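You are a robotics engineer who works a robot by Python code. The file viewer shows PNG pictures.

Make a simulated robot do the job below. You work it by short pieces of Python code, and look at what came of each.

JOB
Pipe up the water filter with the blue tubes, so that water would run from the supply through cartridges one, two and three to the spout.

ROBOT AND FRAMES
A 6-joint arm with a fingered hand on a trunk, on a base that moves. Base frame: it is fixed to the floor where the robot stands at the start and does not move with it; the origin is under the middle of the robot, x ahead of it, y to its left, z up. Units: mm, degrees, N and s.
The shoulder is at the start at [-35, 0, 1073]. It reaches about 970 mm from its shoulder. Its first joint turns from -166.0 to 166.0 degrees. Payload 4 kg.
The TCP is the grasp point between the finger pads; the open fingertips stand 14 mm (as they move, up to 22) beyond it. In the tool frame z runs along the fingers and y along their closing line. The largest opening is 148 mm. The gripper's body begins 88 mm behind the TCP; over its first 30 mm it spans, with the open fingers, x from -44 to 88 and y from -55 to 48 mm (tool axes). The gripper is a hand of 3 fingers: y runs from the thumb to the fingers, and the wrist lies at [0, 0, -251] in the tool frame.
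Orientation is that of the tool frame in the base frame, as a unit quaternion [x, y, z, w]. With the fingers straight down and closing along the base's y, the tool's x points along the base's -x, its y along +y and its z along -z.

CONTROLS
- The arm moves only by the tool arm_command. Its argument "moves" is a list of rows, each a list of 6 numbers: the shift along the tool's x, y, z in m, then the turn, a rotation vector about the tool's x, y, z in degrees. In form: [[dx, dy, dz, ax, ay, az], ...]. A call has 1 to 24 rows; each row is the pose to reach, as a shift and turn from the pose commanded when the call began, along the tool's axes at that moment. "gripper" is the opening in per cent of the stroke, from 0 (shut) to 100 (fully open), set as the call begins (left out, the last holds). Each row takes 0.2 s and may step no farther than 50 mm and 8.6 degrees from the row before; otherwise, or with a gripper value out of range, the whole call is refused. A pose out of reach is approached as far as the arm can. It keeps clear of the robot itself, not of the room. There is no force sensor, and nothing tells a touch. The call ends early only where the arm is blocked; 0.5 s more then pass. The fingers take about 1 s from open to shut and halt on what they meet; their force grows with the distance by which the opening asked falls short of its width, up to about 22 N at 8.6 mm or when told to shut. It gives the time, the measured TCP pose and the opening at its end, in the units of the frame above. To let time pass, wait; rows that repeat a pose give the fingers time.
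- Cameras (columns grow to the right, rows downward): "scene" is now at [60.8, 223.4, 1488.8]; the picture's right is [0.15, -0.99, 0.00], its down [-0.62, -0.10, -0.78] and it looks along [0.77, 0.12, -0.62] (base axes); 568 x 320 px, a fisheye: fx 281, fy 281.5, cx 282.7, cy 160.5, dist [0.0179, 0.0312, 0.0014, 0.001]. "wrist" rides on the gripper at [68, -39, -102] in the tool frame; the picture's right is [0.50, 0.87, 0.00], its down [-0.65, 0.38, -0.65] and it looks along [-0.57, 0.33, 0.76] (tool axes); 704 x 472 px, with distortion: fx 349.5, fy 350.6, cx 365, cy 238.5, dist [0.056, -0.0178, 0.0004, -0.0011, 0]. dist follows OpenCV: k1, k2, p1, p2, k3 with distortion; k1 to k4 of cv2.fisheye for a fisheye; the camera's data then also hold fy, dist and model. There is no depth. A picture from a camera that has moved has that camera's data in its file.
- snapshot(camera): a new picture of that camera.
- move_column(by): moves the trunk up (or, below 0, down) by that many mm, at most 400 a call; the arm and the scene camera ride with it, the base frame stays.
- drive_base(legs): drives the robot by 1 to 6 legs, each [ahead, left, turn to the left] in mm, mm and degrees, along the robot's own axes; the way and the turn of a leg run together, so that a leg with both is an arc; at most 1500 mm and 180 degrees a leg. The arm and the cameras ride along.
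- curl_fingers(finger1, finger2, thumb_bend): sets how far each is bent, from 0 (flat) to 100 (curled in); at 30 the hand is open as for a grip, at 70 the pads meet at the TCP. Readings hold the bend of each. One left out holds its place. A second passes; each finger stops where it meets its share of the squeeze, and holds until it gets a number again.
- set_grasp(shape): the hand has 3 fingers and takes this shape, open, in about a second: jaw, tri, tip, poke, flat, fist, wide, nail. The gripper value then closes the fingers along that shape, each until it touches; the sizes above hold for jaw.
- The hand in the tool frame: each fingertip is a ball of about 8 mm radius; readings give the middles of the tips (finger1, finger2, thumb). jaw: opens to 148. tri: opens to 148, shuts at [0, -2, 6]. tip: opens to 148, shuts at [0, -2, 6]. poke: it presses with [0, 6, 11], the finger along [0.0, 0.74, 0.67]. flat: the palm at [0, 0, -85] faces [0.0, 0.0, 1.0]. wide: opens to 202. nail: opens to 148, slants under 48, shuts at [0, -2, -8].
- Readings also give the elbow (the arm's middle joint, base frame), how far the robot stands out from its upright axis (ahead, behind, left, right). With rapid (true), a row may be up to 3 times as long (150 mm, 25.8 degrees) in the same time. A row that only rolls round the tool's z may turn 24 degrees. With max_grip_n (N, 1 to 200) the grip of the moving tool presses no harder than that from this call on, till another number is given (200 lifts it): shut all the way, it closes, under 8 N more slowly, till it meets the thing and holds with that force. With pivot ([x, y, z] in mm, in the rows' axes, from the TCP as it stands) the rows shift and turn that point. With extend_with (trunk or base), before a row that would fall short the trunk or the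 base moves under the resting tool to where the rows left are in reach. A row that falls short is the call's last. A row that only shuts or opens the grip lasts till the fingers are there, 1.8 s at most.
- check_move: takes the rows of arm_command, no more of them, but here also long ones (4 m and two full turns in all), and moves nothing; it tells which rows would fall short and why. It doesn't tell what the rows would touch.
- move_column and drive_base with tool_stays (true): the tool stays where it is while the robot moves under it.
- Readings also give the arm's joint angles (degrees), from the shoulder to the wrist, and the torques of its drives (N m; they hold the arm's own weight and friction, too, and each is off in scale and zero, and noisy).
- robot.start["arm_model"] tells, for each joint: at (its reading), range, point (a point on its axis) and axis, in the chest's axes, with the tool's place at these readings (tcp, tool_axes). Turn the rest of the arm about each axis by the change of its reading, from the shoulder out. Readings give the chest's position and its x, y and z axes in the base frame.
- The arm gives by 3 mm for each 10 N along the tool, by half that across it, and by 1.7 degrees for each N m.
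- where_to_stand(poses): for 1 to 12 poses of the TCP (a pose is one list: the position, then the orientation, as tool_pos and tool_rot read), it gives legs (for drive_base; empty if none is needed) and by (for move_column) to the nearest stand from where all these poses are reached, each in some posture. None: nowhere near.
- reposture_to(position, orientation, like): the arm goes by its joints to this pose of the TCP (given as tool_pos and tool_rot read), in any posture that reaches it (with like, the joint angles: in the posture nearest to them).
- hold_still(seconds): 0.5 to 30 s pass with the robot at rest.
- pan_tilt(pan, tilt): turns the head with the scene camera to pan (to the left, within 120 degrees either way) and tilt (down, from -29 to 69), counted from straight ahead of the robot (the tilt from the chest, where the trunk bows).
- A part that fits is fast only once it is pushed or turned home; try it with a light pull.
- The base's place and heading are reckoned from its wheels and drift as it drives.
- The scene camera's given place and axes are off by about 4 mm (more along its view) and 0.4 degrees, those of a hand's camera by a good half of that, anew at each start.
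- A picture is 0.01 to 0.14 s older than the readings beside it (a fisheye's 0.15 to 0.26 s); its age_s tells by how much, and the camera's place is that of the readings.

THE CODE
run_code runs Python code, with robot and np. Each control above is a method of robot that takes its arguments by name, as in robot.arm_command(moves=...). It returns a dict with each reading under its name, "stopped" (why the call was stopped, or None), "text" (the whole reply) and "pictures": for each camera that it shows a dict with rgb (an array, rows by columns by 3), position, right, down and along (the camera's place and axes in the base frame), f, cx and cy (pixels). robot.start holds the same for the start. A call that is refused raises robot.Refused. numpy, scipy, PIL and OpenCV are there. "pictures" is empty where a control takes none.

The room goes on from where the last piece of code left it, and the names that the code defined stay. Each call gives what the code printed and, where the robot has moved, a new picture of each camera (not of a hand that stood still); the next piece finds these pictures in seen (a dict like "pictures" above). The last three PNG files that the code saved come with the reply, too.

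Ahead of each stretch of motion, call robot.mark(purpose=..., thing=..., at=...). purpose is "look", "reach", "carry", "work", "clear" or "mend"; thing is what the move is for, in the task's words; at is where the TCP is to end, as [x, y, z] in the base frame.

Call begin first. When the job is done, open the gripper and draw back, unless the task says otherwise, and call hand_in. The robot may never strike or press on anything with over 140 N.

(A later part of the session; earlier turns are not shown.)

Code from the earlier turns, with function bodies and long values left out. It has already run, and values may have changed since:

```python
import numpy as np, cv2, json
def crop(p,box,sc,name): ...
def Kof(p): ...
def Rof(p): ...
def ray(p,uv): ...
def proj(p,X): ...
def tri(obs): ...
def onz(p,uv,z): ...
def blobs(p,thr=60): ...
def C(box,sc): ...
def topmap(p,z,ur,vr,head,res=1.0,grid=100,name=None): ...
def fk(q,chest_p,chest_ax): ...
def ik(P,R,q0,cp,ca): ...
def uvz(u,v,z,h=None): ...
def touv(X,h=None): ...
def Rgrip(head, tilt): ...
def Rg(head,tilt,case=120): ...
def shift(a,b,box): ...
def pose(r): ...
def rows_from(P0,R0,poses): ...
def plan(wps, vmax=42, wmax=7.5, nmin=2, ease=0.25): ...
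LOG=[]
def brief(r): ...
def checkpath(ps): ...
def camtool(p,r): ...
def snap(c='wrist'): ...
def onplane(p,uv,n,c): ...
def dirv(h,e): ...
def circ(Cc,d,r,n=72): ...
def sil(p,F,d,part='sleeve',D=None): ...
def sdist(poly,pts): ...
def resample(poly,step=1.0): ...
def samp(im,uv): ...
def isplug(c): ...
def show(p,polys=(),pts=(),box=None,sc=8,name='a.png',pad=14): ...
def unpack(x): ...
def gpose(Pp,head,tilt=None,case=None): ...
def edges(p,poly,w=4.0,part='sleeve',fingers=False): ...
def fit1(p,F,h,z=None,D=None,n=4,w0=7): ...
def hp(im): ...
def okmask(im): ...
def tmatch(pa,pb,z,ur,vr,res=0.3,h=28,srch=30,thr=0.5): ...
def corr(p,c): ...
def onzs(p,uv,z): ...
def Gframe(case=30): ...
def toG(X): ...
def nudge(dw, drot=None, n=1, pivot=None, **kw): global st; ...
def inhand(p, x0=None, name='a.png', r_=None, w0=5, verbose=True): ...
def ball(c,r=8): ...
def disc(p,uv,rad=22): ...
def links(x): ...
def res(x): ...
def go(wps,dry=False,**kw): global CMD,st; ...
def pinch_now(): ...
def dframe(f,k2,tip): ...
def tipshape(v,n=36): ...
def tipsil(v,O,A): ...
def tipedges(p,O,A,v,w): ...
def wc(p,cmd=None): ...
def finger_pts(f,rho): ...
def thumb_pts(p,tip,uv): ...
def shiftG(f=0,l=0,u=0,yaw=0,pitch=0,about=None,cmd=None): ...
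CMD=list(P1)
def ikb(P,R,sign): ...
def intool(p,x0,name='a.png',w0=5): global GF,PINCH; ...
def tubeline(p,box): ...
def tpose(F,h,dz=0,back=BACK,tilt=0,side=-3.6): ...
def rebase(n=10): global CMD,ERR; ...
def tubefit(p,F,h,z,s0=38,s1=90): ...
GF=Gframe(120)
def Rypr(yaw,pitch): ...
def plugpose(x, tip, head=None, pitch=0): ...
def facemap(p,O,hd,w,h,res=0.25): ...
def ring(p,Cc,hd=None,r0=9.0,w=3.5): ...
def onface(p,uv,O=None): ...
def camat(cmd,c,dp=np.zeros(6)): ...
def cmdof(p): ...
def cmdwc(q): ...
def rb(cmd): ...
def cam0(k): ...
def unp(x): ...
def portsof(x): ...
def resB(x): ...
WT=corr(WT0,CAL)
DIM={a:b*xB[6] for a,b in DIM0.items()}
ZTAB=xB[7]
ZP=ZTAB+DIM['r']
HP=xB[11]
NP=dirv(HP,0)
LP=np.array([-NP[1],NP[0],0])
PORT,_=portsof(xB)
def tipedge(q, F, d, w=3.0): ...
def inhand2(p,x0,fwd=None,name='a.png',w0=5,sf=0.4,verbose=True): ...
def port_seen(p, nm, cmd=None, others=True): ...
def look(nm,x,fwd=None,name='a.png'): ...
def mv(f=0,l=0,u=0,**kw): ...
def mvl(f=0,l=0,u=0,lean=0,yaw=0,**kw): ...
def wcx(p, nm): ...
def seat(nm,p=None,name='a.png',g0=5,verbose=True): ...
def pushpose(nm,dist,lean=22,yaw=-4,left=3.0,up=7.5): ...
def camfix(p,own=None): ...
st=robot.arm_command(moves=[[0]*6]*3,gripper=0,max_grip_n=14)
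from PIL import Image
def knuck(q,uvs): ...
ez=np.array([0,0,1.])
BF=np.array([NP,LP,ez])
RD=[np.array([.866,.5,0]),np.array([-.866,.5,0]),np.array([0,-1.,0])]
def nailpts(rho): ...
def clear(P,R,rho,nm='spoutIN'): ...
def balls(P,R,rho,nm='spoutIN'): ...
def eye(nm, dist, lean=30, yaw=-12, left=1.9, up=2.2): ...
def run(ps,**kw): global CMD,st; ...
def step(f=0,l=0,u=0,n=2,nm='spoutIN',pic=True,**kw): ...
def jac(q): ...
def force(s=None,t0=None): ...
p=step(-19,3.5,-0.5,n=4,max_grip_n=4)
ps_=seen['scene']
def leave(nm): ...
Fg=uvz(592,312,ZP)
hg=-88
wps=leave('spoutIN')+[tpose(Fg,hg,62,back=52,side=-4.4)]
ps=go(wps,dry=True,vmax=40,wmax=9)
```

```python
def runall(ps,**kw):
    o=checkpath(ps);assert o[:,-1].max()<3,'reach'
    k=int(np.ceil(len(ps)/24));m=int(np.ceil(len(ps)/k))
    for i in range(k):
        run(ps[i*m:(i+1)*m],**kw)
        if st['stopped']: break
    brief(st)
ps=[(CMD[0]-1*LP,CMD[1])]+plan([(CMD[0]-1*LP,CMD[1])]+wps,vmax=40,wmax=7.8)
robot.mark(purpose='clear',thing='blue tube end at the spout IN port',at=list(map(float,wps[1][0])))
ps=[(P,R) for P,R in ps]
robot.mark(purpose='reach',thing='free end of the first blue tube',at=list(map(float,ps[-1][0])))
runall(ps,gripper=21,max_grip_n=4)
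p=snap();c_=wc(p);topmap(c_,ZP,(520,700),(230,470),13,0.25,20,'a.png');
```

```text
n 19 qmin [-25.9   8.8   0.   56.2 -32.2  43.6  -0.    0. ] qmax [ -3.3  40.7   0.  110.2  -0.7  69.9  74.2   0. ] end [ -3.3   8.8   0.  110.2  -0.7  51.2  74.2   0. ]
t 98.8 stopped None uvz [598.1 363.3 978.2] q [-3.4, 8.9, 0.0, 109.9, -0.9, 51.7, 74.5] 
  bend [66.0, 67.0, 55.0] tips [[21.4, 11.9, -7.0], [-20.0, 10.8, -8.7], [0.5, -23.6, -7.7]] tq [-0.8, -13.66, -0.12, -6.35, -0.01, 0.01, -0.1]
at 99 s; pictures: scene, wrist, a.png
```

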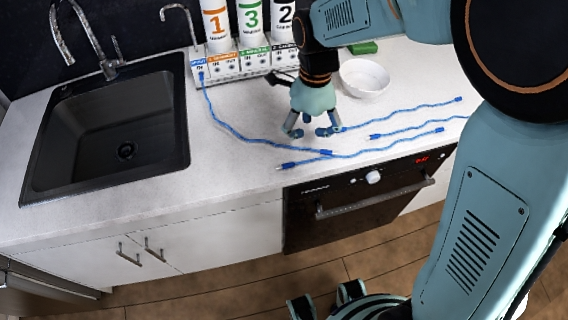

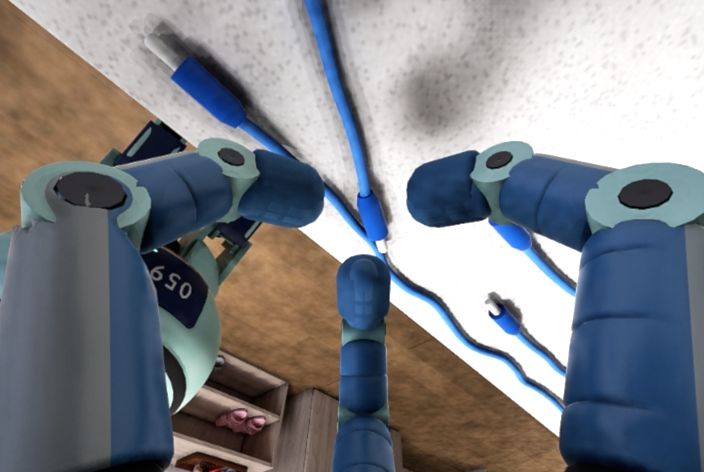

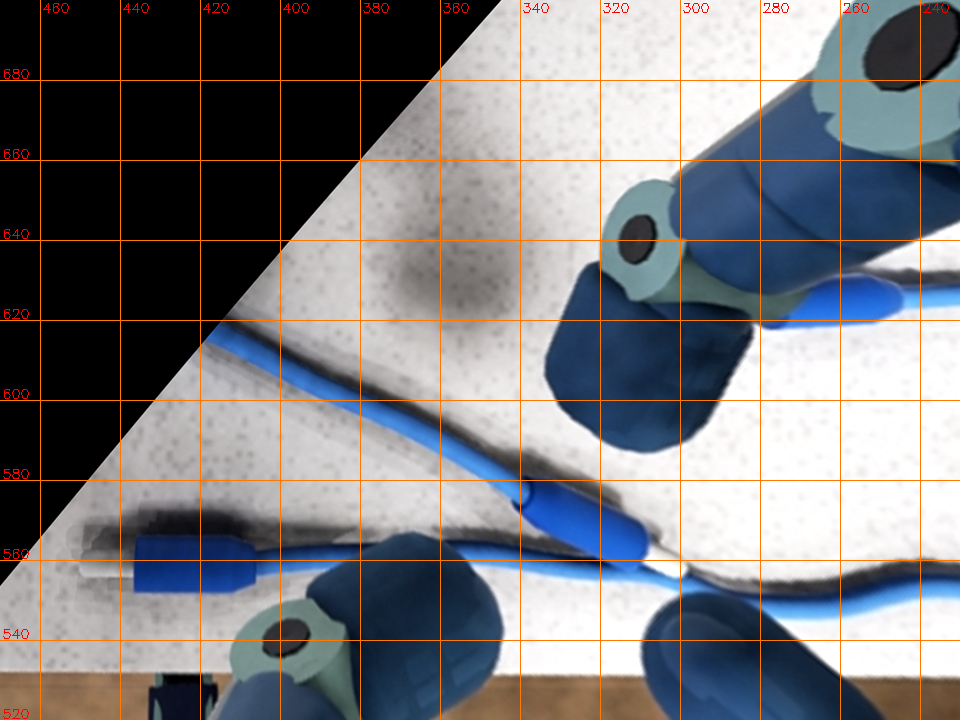

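```python
Wh=p;Ch=list(CMD);ch=wc(Wh,Ch)
x,e_,sd=fit1(ch,uvz(562,310,ZP),-104,z=ZP);print(touv(x[:3]),x[3],len(e_),sd)
show(ch,[sil(ch,x[:3],dirv(x[3],0))],[e_],name='a.png',pad=30)
xDr=x
def bluemask(c): c=c.astype(float);return (c[...,2]-c[...,0]>75)&(c[...,2]>1.25*c[...,1])&(c[...,2]>135)
def trace(p,X0,h,n,zf,ds=4.,w=9):
    # follow a tube over the counter from X0, heading h; zf(s) is the height of its axis
    X=np.array(X0,float);out=[];d=dirv(h,0);ts=np.arange(-w,w+.01,.2)
    for i in range(n):
        X=X+ds*d;X[2]=zf((i+1)*ds);l=np.array([-d[1],d[0],0]);uv=proj(p,X+ts[:,None]*l)
        if uv.min()<1 or uv[:,0].max()>702 or uv[:,1].max()>470: break
        m=bluemask(samp(p['rgb'],uv));k=np.nonzero(m)[0];ok=False
        if len(k):
            seg=np.split(k,np.nonzero(np.diff(k)>2)[0]+1);seg=[s_ for s_ in seg if 4.2<len(s_)*.2<9.5]
            if seg:
                s_=min(seg,key=lambda s_:abs(ts[s_].mean()));X=X+ts[s_].mean()*l;ok=True;out.append(np.r_[X,(i+1)*ds,len(s_)*.2])
        if ok and len(out)>2:
            dd=out[-1][:3]-out[max(-5,-len(out))][:3];dd[2]=0;d=dd/np.linalg.norm(dd)
    return np.array(out)
zf=lambda s:ZTAB+3.2+3.0*np.clip(1-s/45,0,1)**1.5
TD=trace(ch,x[:3]-31*dirv(x[3],0),x[3]+180,22,zf)
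TC=trace(ch,uvz(559,406,ZP),13-88,32,zf)
print(np.c_[touv(TD[:,:3]),TD[:,3:]].round(1));print(np.c_[touv(TC[:,:3]),TC[:,3:]].round(1))
```

```text
[563.5 312.4 916.3] -103.29319342236317 102 0.335945111366406
[[579.3 343.6 915.9   4.    5. ]
 [581.5 347.  915.5   8.    5. ]
 [583.5 350.5 915.2  12.    4.8]
 [585.5 354.  914.9  16.    4.8]
 [587.4 357.5 914.6  20.    5. ]
 [589.4 361.  914.3  24.    5. ]
 [591.1 364.6 914.   28.    4.8]
 [592.9 368.1 913.8  32.    4.8]
 [594.4 371.9 913.6  36.    4.6]
 [597.7 379.2 913.3  44.    4.4]
 [600.7 386.6 913.3  52.    4.4]
 [602.4 390.2 913.3  56.    4.4]
 [604.1 393.8 913.3  60.    4.6]
 [606.  397.4 913.3  64.    4.4]
 [609.8 404.4 913.3  72.    4.4]]
[[567.5 330.3 913.3  76.    6.4]
 [563.2 310.1 913.3  96.    8.2]]
at 99 s; pictures: a.png
```

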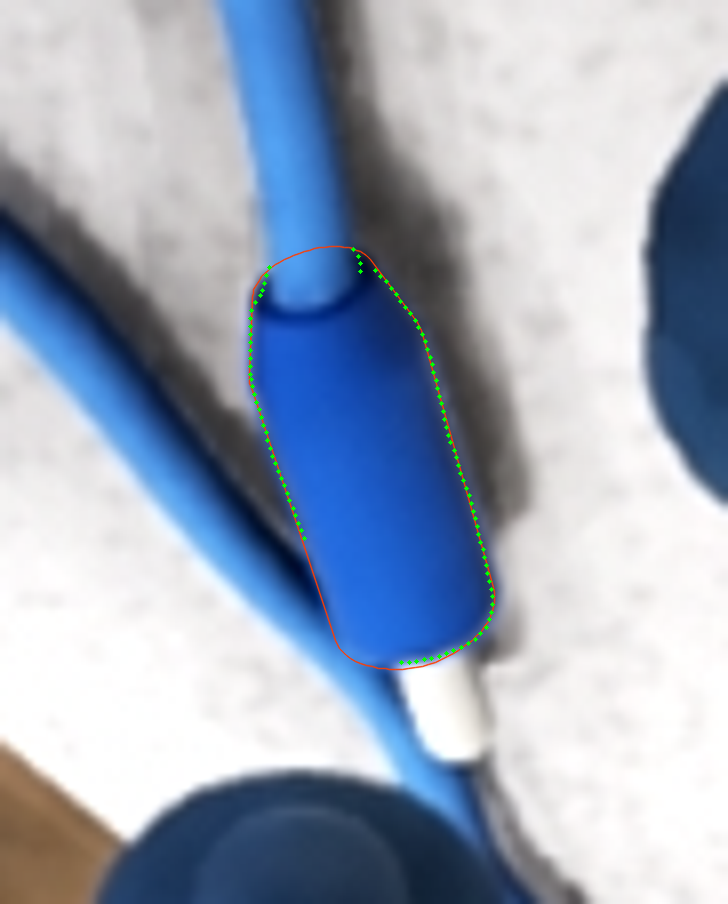

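```python
def bluemask(c): c=c.astype(float);return (c[...,2]-c[...,0]>30)&(c[...,2]>1.12*c[...,1])
TD=trace(ch,xDr[:3]-31*dirv(xDr[3],0),xDr[3]+180,22,zf)
print(np.c_[touv(TD[:,:3]),TD[:,3:]].round(1)[::2])
from scipy.interpolate import interp1d
def dens(P,n=200):
    P=np.array(P,float);t=np.r_[0,np.cumsum(np.linalg.norm(np.diff(P,axis=0),axis=1))];return interp1d(t,P,axis=0)(np.linspace(0,t[-1],n))
TCc=dens([uvz(u,v,913.4) for u,v in [(560,404),(561,380),(560.7,358),(559.3,338),(555.8,318),(552.8,298)]])
def fingerpen(P,R,rho,T,rt=3.2,rf=7.2):
    out=[]
    for rd in RD:
        a=np.array([(rho+22*t)*rd+(-8.5-6.5*t)*ez for t in np.linspace(0,1,12)]);X=P+a@R.T;X[:,2]+=max(0,ZTAB+rf-X[0,2])
        out.append(rt+rf-np.linalg.norm(X[:,None]-T[None],axis=2).min())
    return np.array(out)
def tubeat(x,T,s):
    F=x[:3];P=np.vstack([F,F-30*dirv(x[3],0),T[:,:3]]);t=np.r_[0,30,31+T[:,3]];f=interp1d(t,P,axis=0);d=f(s-10)-f(s+10)
    return f(s),np.degrees(np.arctan2(d[1],d[0]))
def grasppose(x,T,s,dh=0,side=-3.4,z=907.9):
    X,h=tubeat(x,T,s);l=dirv(h+90,0);P=X+side*l;P[2]=z;return P,Rg(h+dh,0,120)
TDc=dens(np.vstack([xDr[:3]-30*dirv(xDr[3],0),TD[:,:3]]))
for s_ in (51,55,58,62):
  for dh in (0,10,16,22):
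    for side in (-4,-5.5):
      P,R=grasppose(xDr,TD,s_,dh,side);print(s_,dh,side,'C',fingerpen(P,R,16,TCc).round(1),fingerpen(P,R,11.5,TCc).round(1),'D',fingerpen(P,R,16,TDc).round(1))
```

```text
[[579.5 343.5 915.9   4.    6.6]
 [583.8 350.4 915.2  12.    6.4]
 [587.7 357.3 914.6  20.    6.4]
 [591.5 364.4 914.   28.    6.4]
 [594.8 371.7 913.6  36.    6.4]
 [598.  379.  913.3  44.    6.2]
 [601.2 386.4 913.3  52.    6.2]
 [604.6 393.6 913.3  60.    6.6]
 [608.3 400.7 913.3  68.    6.2]
 [612.2 407.7 913.3  76.    6.6]]
51 0 -4 C [-27.7   3.2 -12.8] [-23.6   1.9 -13. ] D [-1.9 -1.2 -1.7]
51 0 -5.5 C [-26.4   3.7 -11.5] [-22.3   2.4 -11.7] D [-0.5 -2.7 -3.1]
51 10 -4 C [-28.6   2.1  -8.9] [-24.3   0.8  -9.5] D [-1.8  1.4 -4. ]
51 10 -5.5 C [-27.3   2.6  -7.8] [-23.    1.4  -8.4] D [-0.3 -0.1 -5.4]
51 16 -4 C [-29.    1.1  -5.8] [-24.6  -0.1  -6.7] D [-1.4  3.  -5.2]
51 16 -5.5 C [-27.6   1.7  -4.8] [-23.2   0.5  -5.7] D [ 0.   1.5 -6.7]
51 22 -4 C [-29.2  -0.4  -3.1] [-24.7  -1.5  -4.2] D [-1.   4.6 -6.4]
51 22 -5.5 C [-27.9   0.4  -2.3] [-23.4  -0.7  -3.3] D [ 0.5  3.2 -7.8]
55 0 -4 C [-29.4   2.6 -14.3] [-25.4   1.3 -14.5] D [-2.  -1.3 -1.7]
55 0 -5.5 C [-28.1   3.  -12.9] [-24.    1.8 -13.2] D [-0.5 -2.8 -3.2]
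55 10 -4 C [-30.4   1.3 -10.1] [-26.1   0.1 -10.7] D [-1.8  1.2 -4. ]
55 10 -5.5 C [-29.1   1.8  -8.9] [-24.8   0.6  -9.6] D [-0.3 -0.3 -5.4]
55 16 -4 C [-30.8   0.2  -6.8] [-26.4  -1.   -7.8] D [-1.4  2.8 -5.2]
55 16 -5.5 C [-29.4   0.8  -5.8] [-25.   -0.4  -6.8] D [-0.   1.4 -6.7]
55 22 -4 C [-31.   -1.4  -4. ] [-26.5  -2.5  -5.2] D [-1.   4.4 -6.4]
55 22 -5.5 C [-29.7  -0.6  -3.2] [-25.2  -1.7  -4.3] D [ 0.4  3.  -7.8]
58 0 -4 C [-30.8   2.  -15.4] [-26.8   0.8 -15.6] D [-2.  -1.3 -1.8]
58 0 -5.5 C [-29.5   2.5 -14.1] [-25.4   1.3 -14.3] D [-0.6 -2.8 -3.2]
58 10 -4 C [-31.8   0.7 -10.9] [-27.5  -0.5 -11.6] D [-1.8  1.2 -4. ]
58 10 -5.5 C [-30.4   1.2  -9.8] [-26.1   0.  -10.5] D [-0.4 -0.2 -5.5]
58 16 -4 C [-32.2  -0.5  -7.6] [-27.7  -1.7  -8.7] D [-1.5  2.8 -5.2]
58 16 -5.5 C [-30.8   0.2  -6.6] [-26.4  -1.   -7.6] D [-0.1  1.4 -6.7]
58 22 -4 C [-32.4  -2.2  -4.7] [-27.9  -3.4  -6. ] D [-1.1  4.4 -6.3]
58 22 -5.5 C [-31.   -1.4  -3.8] [-26.5  -2.5  -5. ] D [ 0.3  3.  -7.8]
62 0 -4 C [-32.6   1.4 -17. ] [-28.5   0.2 -17.2] D [-2.1 -1.3 -1.7]
62 0 -5.5 C [-31.2   1.9 -15.7] [-27.2   0.7 -15.9] D [-0.7 -2.8 -3.2]
62 10 -4 C [-33.5  -0.1 -12. ] [-29.2  -1.3 -12.8] D [-1.9  1.2 -4. ]
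62 10 -5.5 C [-32.2   0.5 -10.9] [-27.9  -0.7 -11.6] D [-0.5 -0.2 -5.5]
62 16 -4 C [-33.9  -1.4  -8.7] [-29.5  -2.8  -9.8] D [-1.7  2.8 -5.3]
62 16 -5.5 C [-32.5  -0.7  -7.6] [-28.1  -2.   -8.7] D [-0.3  1.3 -6.7]
62 22 -4 C [-34.1  -3.2  -5.7] [-29.6  -4.8  -7.1] D [-1.2  4.3 -6.4]
62 22 -5.5 C [-32.7  -2.4  -4.7] [-28.2  -3.8  -6.1] D [ 0.2  2.9 -7.9]
at 99 s; pictures: none, as the robot has not moved
```

```python
Pg,Rg_=grasppose(xDr,TD,54,17,-6)
robot.mark(purpose='reach',thing='free end of the first blue tube',at=list(map(float,Pg)))
runall(plan([tuple(CMD),(Pg+[0,0,17],Rg_)],vmax=22,wmax=6),gripper=13)
def measure(x,name='a.png',n=16):
    p=snap();c_=wc(p);x,e_,sd=fit1(c_,x[:3],x[3],z=ZP,w0=6)
    T=trace(c_,x[:3]-31*dirv(x[3],0),x[3]+180,n,zf)
    print('plug',touv(x[:3]).round(1),round(x[3],1),len(e_),round(sd,2),'traced',T[:,3].tolist() if len(T) else None, T[:,4].round(1).tolist() if len(T) else None)
    show(c_,[sil(c_,x[:3],dirv(x[3],0))],[e_[::3],proj(c_,T[:,:3]) if len(T) else np.zeros((0,2))],box=(230,90,500,350),sc=4,name=name)
    return x,T,c_
x2,T2,c2=measure(xDr)
print(touv(T2[:,:3]).round(1)[::2],touv(tubeat(x2,T2,54)[0]),touv(tubeat(xDr,TD,54)[0]))
```

```text
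n 5 qmin [ -3.3   9.3   0.  110.6  -0.8  42.3  73.9   0. ] qmax [ -3.1  12.2   0.  115.7  -0.7  50.4  74.1   0. ] end [ -3.1  12.2   0.  115.7  -0.8  42.3  73.9   0. ]
t 100.3 stopped None uvz [585.4 363.  926.6] q [-3.4, 12.3, 0.0, 115.6, -1.2, 42.7, 74.7] 
  bend [71.0, 71.0, 58.0] tips [[15.0, 9.3, -8.1], [-15.8, 8.6, -9.4], [0.0, -16.3, -8.6]] tq [-0.31, -14.96, -0.1, -5.7, 0.02, 0.04, -0.11]
plug [563.4 313.1 916.3] -102.7 82 0.24 traced [4.0, 24.0, 28.0, 32.0, 36.0, 40.0, 44.0, 48.0, 52.0, 56.0, 60.0, 64.0] [5.8, 6.2, 6.2, 6.2, 6.0, 6.0, 5.8, 5.6, 5.8, 5.8, 6.0, 6.2]
[[579.3 344.3 915.9]
 [590.9 365.3 914. ]
 [594.4 372.5 913.6]
 [597.5 379.9 913.3]
 [600.6 387.3 913.3]
 [604.  394.5 913.3]] [588.7 360.8 914.3] [589.1 360.  914.3]
at 100 s; pictures: scene, wrist, a.png
```

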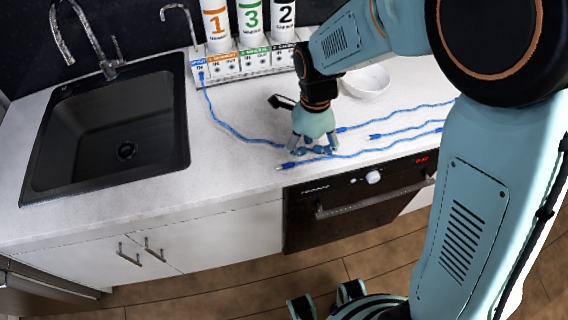

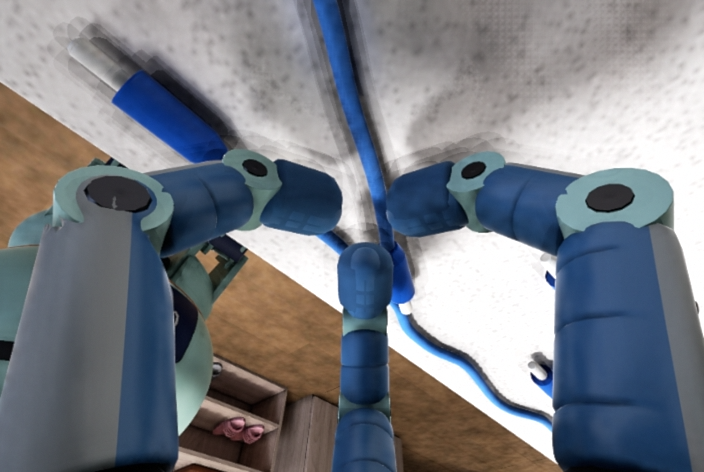

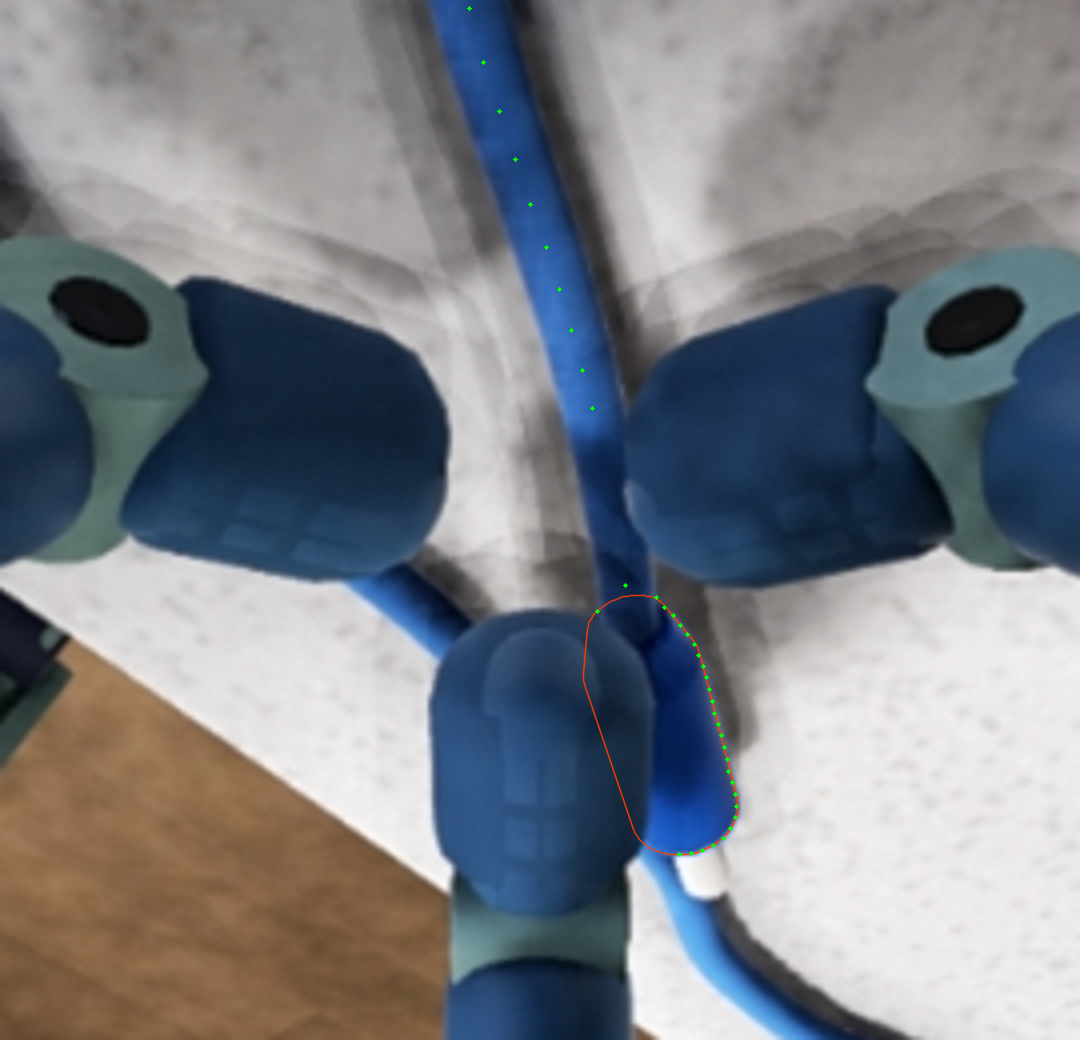

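```python
Pg,Rg_=grasppose(x2,T2,53,16,-5.8)
runall(plan([tuple(CMD),(Pg,Rg_)],vmax=9,wmax=6))
Wdn=snap()
run([tuple(CMD)]*5,gripper=0,max_grip_n=4);brief(st);print(toG(st['fingertips']).round(1).tolist())
Wcl=snap()
robot.mark(purpose='carry',thing='free end of the first blue tube to cartridge 3 OUT',at=list(map(float,PORT['3OUT']-60*NP)))
runall(plan([tuple(CMD),(CMD[0]+[0,0,30],CMD[1])],vmax=10));print(toG(st['fingertips']).round(1).tolist())
p=snap()
Image.fromarray(np.hstack([np.array(Image.fromarray(w['rgb']).crop((280,130,500,340)).resize((660,630),Image.BICUBIC)) for w in (Wdn,Wcl,p)])).save('b.png')
xh=inhand2(p,[50,7,3,3,-3],w0=8)
```

```text
n 4 qmin [ -3.1  12.5   0.  115.9  -0.8  39.8  74.2   0. ] qmax [ -3.1  14.    0.  116.6  -0.8  41.9  75.4   0. ] end [ -3.1  14.    0.  116.6  -0.8  39.8  75.4   0. ]
t 101.6 stopped None uvz [582.6 362.5 909.1] q [-3.3, 13.8, 0.0, 116.4, -1.3, 40.4, 75.7] 
  bend [70.0, 70.0, 58.0] tips [[15.0, 9.3, -8.1], [-15.3, 8.8, -8.1], [0.0, -16.3, -8.6]] tq [-0.57, -13.55, -0.14, -5.37, -0.04, 0.05, -0.08]
t 103.2 stopped None uvz [583.  363.7 910.7] q [-3.3, 13.8, 0.0, 116.4, -1.3, 40.4, 75.7] 
  bend [73.0, 73.0, 64.0] tips [[10.5, 5.8, -6.9], [-10.0, 4.2, -8.5], [-0.2, -7.8, -7.0]] tq [-0.09, -13.11, -0.13, -4.31, 0.0, 0.15, -0.1]
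[[-0.2, 12.0, 6.9], [8.6, -6.6, 8.5], [-6.7, -4.1, 7.0]]
n 6 qmin [ -3.1  10.9   0.  115.2  -0.8  40.1  75.3   0. ] qmax [ -3.1  13.7   0.  116.5  -0.8  44.3  75.4   0. ] end [ -3.1  10.9   0.  115.2  -0.8  44.3  75.3   0. ]
t 104.9 stopped None uvz [583.2 363.9 940.1] q [-3.2, 10.7, 0.0, 115.2, -1.1, 44.7, 75.5] 
  bend [73.0, 73.0, 64.0] tips [[10.5, 5.8, -6.9], [-10.0, 4.2, -8.5], [-0.2, -7.8, -7.0]] tq [-0.71, -14.68, -0.08, -6.22, -0.08, 0.1, -0.06]
[[-0.2, 12.0, 6.9], [8.6, -6.6, 8.5], [-6.7, -4.1, 7.0]]
inhand [56.53, -2.45, 0.4, -2.62, -4.41] n 133 16 rms 0.16 tip [70.6 -3.1 -0.7]
at 105 s; pictures: scene, wrist, b.png, a.png
```

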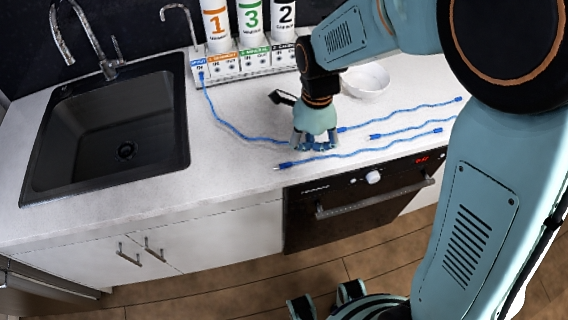

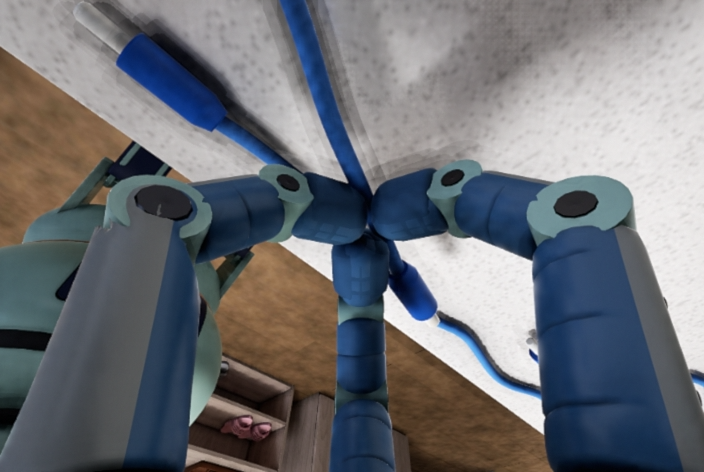

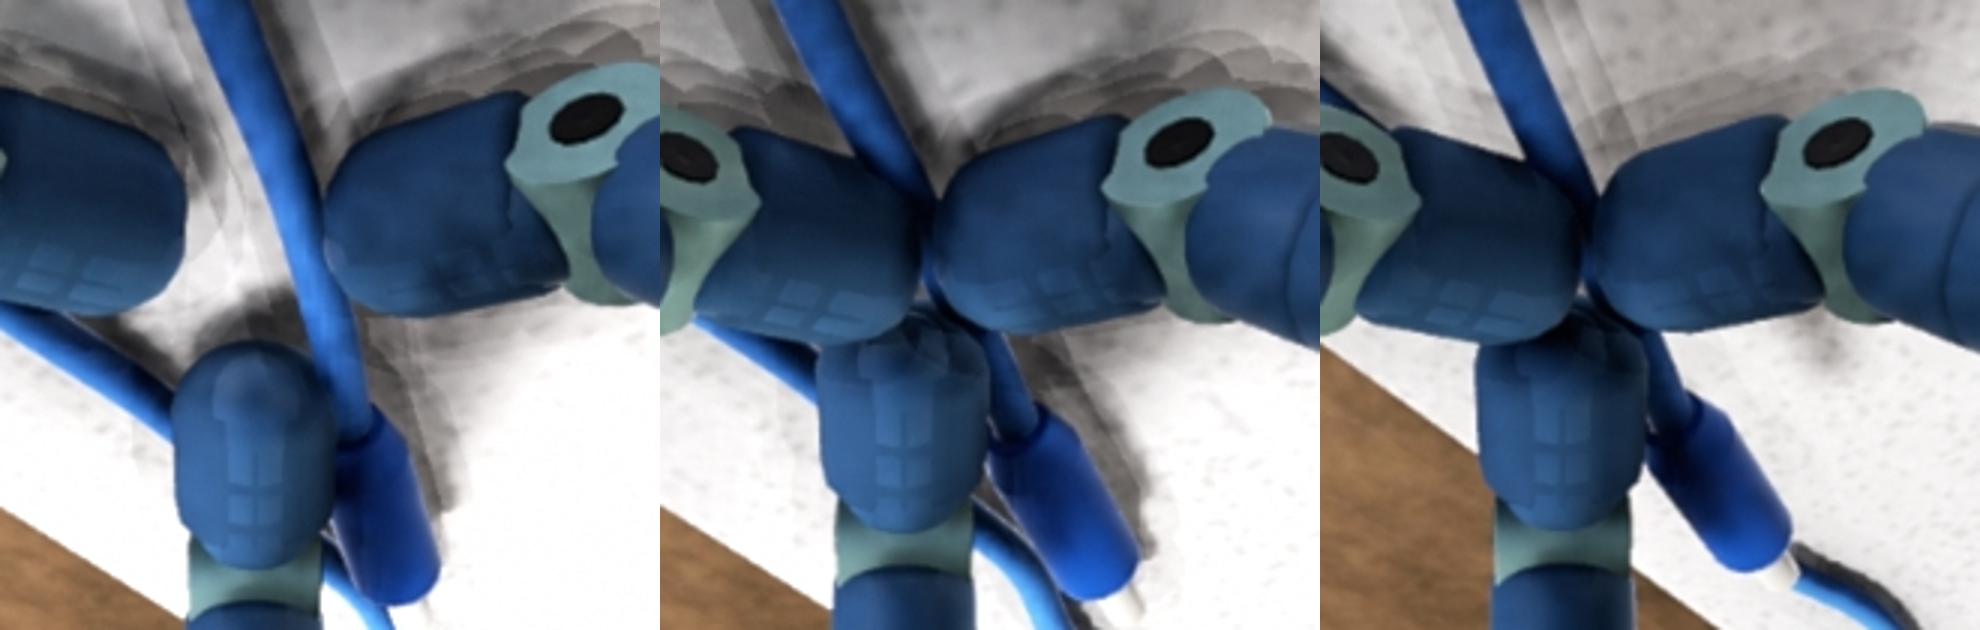

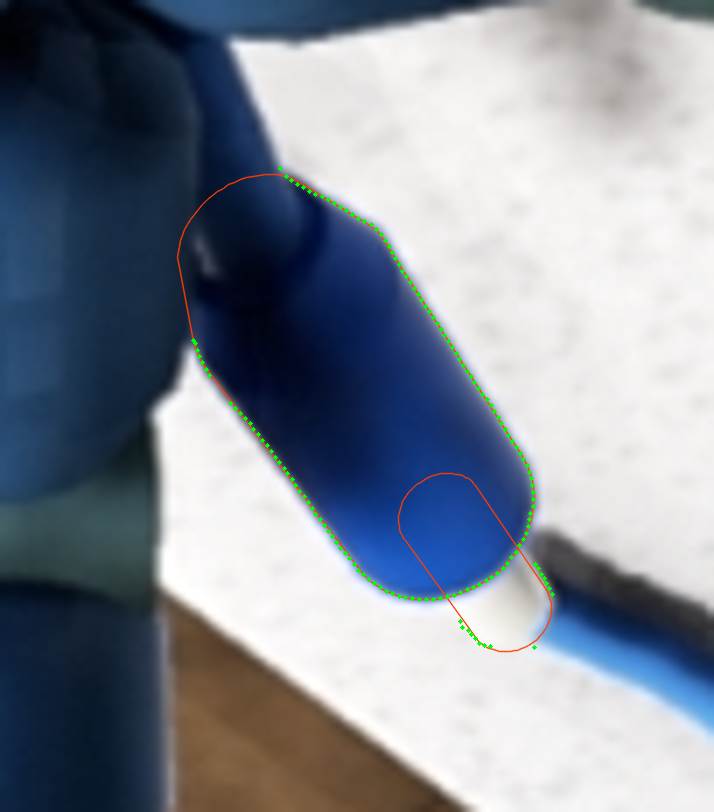

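```python
def fwd_on_counter(W,cmd,x0):
    c_=wc(W,cmd);P,R=cmd;F=P+R@GF@x0[:3];d=R@GF@dirv(x0[3],0);h=np.degrees(np.arctan2(d[1],d[0]));F[2]=ZP
    x,e_,sd=fit1(c_,F,h,z=ZP,w0=8,n=5);g=toG(R.T@(x[:3]-P));print('on counter',g.round(2),'yaw',round(x[3]-np.degrees(np.arctan2(*(R@GF[:,0])[1::-1])),1),len(e_),round(sd,2));return g
g=fwd_on_counter(Wcl,(Pg,Rg_),np.array([53,0,8,-3,0.]))
xh=inhand2(p,xh,fwd=g[0],sf=.15)
xfree=inhand2(p,xh,name=None)
```

```text
on counter [52.4 -1.1  8.4] yaw -3.8 133 0.34
inhand [52.5, -1.3, 3.2, -3.08, -7.0] n 135 21 rms 0.31 tip [66.5 -2.   1.5]
inhand [56.55, -2.45, 0.4, -2.54, -4.24] n 135 15 rms 0.17 tip [70.6 -3.1 -0.6]
at 105 s; pictures: a.png
```

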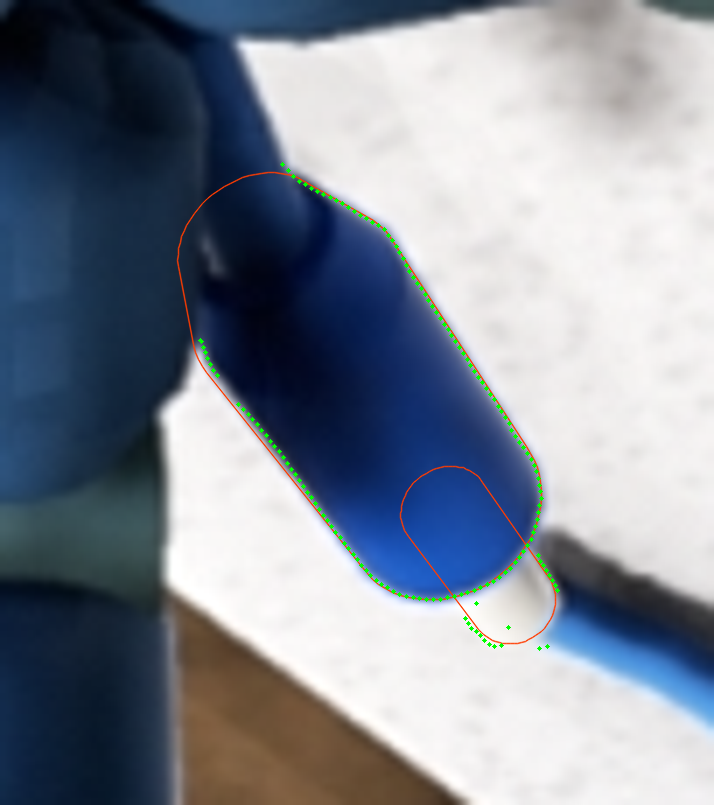

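```python
def tipG(x): return x[:3]+DIM['tip']*dirv(x[3],x[4])
def handpose(x,tip,lean,yaw):
    R=Rg(HP+yaw,lean,120);return np.array(tip)-R@GF@tipG(x),R
def tipray(x,R):
    d=R@(GF@tipG(x)-WT['position']);return d/np.linalg.norm(d)
def lookpose(x,nm,lean,yaw,back=15):
    R=Rg(HP+yaw,lean,120);return handpose(x,PORT[nm]-back*NP+[0,0,4],lean,yaw)
xh=inhand2(p,xh,fwd=53.5,sf=.15,name=None)
nm='3OUT';Pl,Rl=lookpose(xh,nm,6,0)
wps=[(uvz(660,372,962),Rg(-52,0,120)),(uvz(760,398,968),Rg(2,4,120)),(Pl,Rl)]
ps=plan([tuple(CMD)]+wps,vmax=32,wmax=7.5);print([touv(w[0]).round(0).tolist() for w in ps],clear(Pl,Rl,11,nm))
runall(ps)
p,xh,X,X2=look(nm,xh,53.5);print(camfix(p)[1]@BF.T)
```

```text
inhand [53.55, -1.6, 2.46, -2.97, -6.31] n 134 21 rms 0.28 tip [67.5 -2.3  0.9]
[[589.0, 363.0, 940.0], [600.0, 364.0, 945.0], [615.0, 366.0, 951.0], [630.0, 368.0, 956.0], [645.0, 370.0, 960.0], [660.0, 372.0, 962.0], [673.0, 374.0, 963.0], [685.0, 377.0, 965.0], [696.0, 381.0, 966.0], [707.0, 384.0, 967.0], [719.0, 388.0, 967.0], [734.0, 392.0, 968.0], [751.0, 396.0, 968.0], [774.0, 401.0, 967.0], [796.0, 404.0, 964.0], [807.0, 406.0, 963.0]] 28.2
n 16 qmin [ -6.5  11.3   0.   64.1  -2.6  45.  -22.9   0. ] qmax [ -3.2  37.2   0.  114.   -0.8  63.1  72.8   0. ] end [ -6.5  37.2   0.   64.1  -2.   63.1 -22.9   0. ]
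t 108.6 stopped None uvz [806.8 406.  963.7] q [-6.4, 36.9, 0.0, 64.7, -2.0, 62.8, -23.0] 
  bend [73.0, 74.0, 64.0] tips [[9.0, 5.5, -6.9], [-10.0, 4.2, -8.5], [-0.2, -7.8, -7.0]] tq [-0.62, -23.03, -0.08, -7.08, 0.05, -0.11, -0.12]
inhand [53.52, -2.34, 2.72, -4.53, -6.54] n 121 33 rms 0.18 tip [67.5 -3.4  1.1]
3OUT on plane [889.  402.3 965.6] r 8.955 72 0.02 by size [889.  402.3 965.6]
tip-port (fwd,left,up) [-15.1  -0.4   5.4] [-15.1  -0.4   5.4] dir yaw,pitch [-4.5 -0.6]
[-0.5  1.5  1.3]
at 109 s; pictures: scene, wrist, a.png
```

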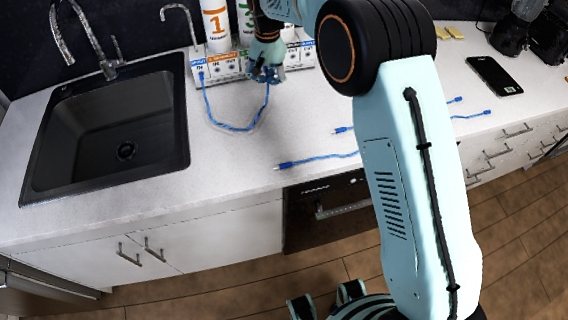

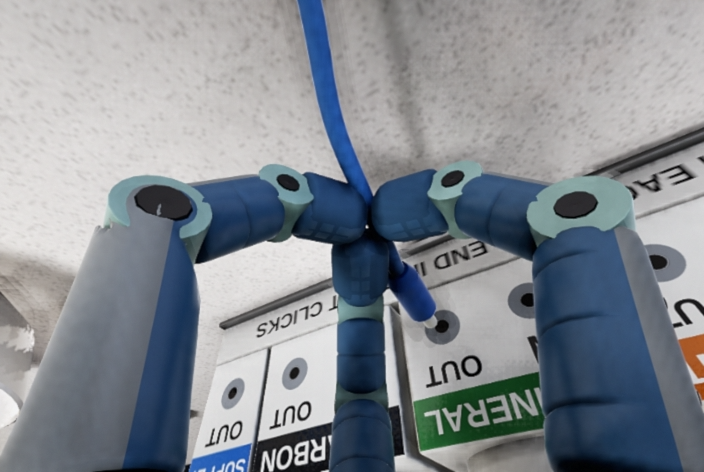

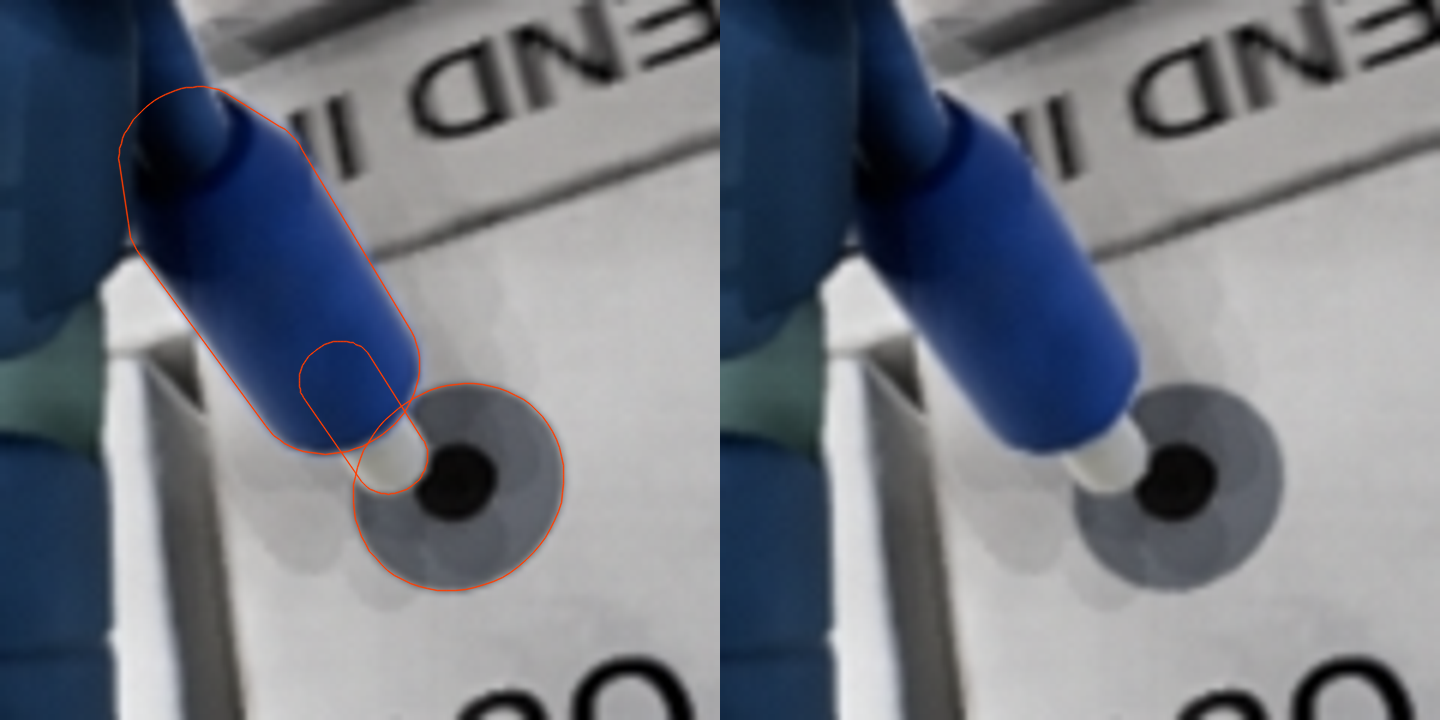

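```python
def insertrows(x,X,lean,yaw,depth=9.5,dlean=4):
    R=Rg(HP+yaw,lean,120);r=tipray(x,R);lat=r-(r@NP)*NP
    A=handpose(x,X-3.5*r,lean,yaw)
    ps=plan([tuple(CMD),A],vmax=6,wmax=3,nmin=2)
    ps+=[handpose(x,X-1*r,lean,yaw),handpose(x,X+1.5*r,lean,yaw),handpose(x,X+4*NP+.7*lat,lean,yaw)]
    for dep,f in(((4+depth)/2+.3,.5),(depth,1)):
        P,R=handpose(x,X+dep*NP,lean,yaw);piv=P+R@[0,0,-7.];R2=Rg(HP+yaw,lean+f*dlean,120);ps.append((piv-R2@[0,0,-7.],R2))
    return ps
def report(nm):
    P,R=pose(st)
    print('t',st['clock'],'stop',st['stopped'],'cmd',(BF@(CMD[0]-PORT[nm])).round(1),'meas',(BF@(P-PORT[nm])).round(1),'balls',balls(*CMD,st['fingertips'],nm).tolist(),'tq',st['joint torques'],'F',force())
TQ0=np.array(st['joint torques']);Xs=X
ps=insertrows(xh,X,6,1);print([float(clear(*w,11,nm)) for w in ps])
robot.mark(purpose='work',thing='push the tube end into cartridge 3 OUT',at=list(map(float,ps[-1][0])))
run(ps);report(nm)
p=snap();xs=seat(nm,p,g0=5)
```

```text
[26.8, 23.9, 20.0, 17.1, 15.7, 13.6, 11.5, 8.7, 7.1, 6.1]
t 111.1 stop None cmd [-57.1   1.6  -9.3] meas [-58.6   1.6  -9.1] balls [[-58.3, 13.2, -2.7], [-51.4, -4.5, -0.0], [-64.8, -2.6, -3.6]] tq [-0.36, -23.99, -0.14, -8.51, -0.2, -0.96, -0.07] F [ 3.4 -0.5  0.8]
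3OUT gap,yaw,pitch [5.68, -3.57, -1.11] n 108 rms 0.31 rings [('1OUT', 63, np.float64(8.91)), ('3IN', 57, np.float64(8.93)), ('3OUT', 58, np.float64(8.91)), ('2IN', 55, np.float64(8.86)), ('2OUT', 90, np.float64(8.81)), ('supOUT', 51, np.float64(8.75))] cam off [-0.7  2.  -0.1] front in hand [52.9 -4.2  0.3] tq6 -0.96
at 111 s; pictures: scene, wrist, a.png
```

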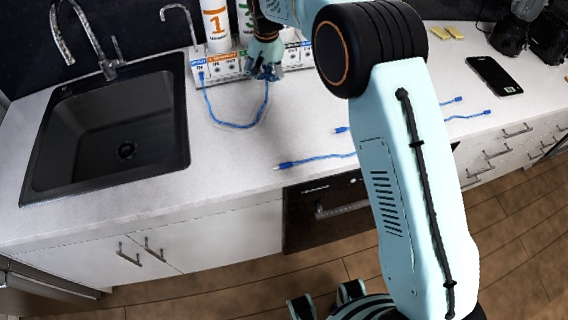

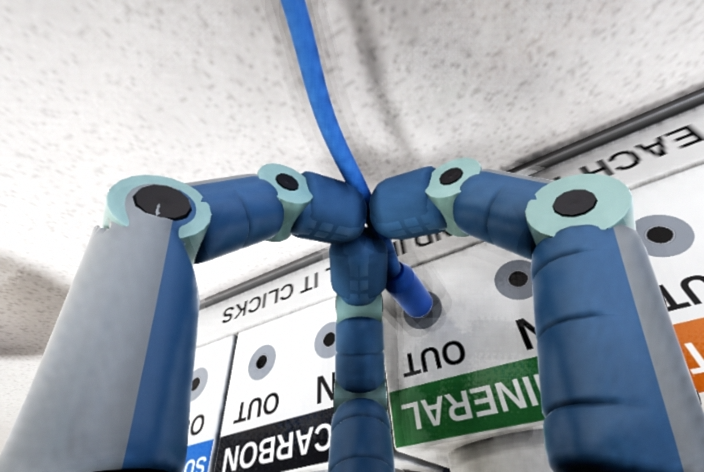

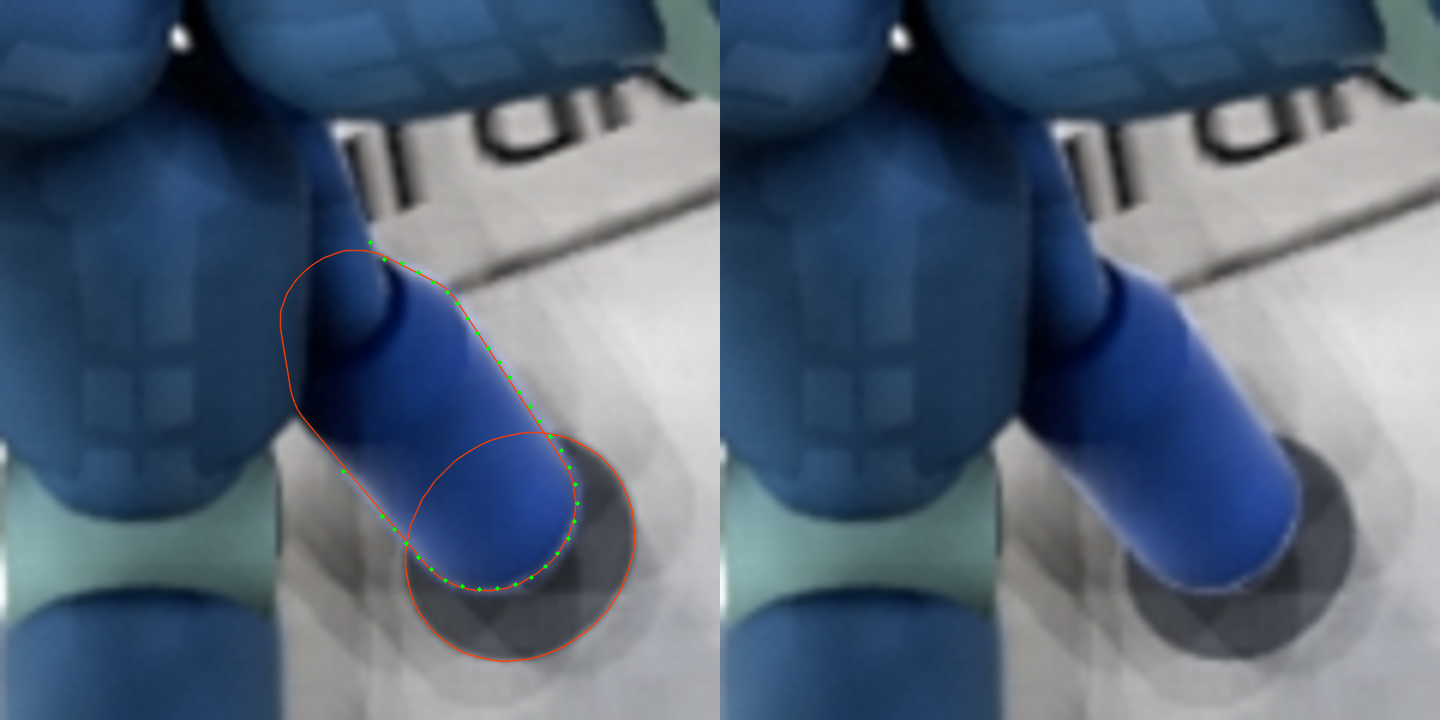

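```python
OFF=np.array([-1.0,1.7,0.7])
def eyeA(nm,dist,lean,yaw,left,up):
    P,R=eye(nm,dist,lean,yaw,left,up);return P-OFF@BF,R
tgt=eyeA(nm,47,30,-9,0.8,4.5)
w1=eyeA(nm,59,16,-2,-3.5,1.5)
ps=plan([tuple(CMD),w1,tgt],vmax=8,wmax=6);print(len(ps),[float(clear(*w,19,nm)) for w in ps])
robot.mark(purpose='work',thing='press the tube end home in cartridge 3 OUT',at=list(map(float,tgt[0])))
run(ps[:1]);run(ps[1:],gripper=14);report(nm)
p=snap();xs=seat(nm,p,g0=5);crop(p,(260,100,500,340),4,'b.png')
```

```text
6 [3.7, 7.1, 10.7, 12.3, 11.9, 10.8]
t 112.9 stop None cmd [-42.   -3.1 -12.1] meas [-42.7  -3.9 -12.9] balls [[-43.9, 15.5, -5.3], [-33.7, -13.0, 2.8], [-62.1, -9.3, -13.8]] tq [-0.57, -20.81, -0.18, -7.44, -0.2, -0.28, -0.09] F [ 2.8 -0.7 -2.5]
3OUT gap,yaw,pitch [6.11, -1.79, 3.52] n 99 rms 0.57 rings [('3OUT', 55, np.float64(8.99)), ('2IN', 36, np.float64(8.85)), ('2OUT', 90, np.float64(8.88)), ('supOUT', 90, np.float64(8.83))] cam off [-1.   1.9  0.4] front in hand [37.1  7.1 -8.3] tq6 -0.28
at 113 s; pictures: scene, wrist, a.png, b.png
```

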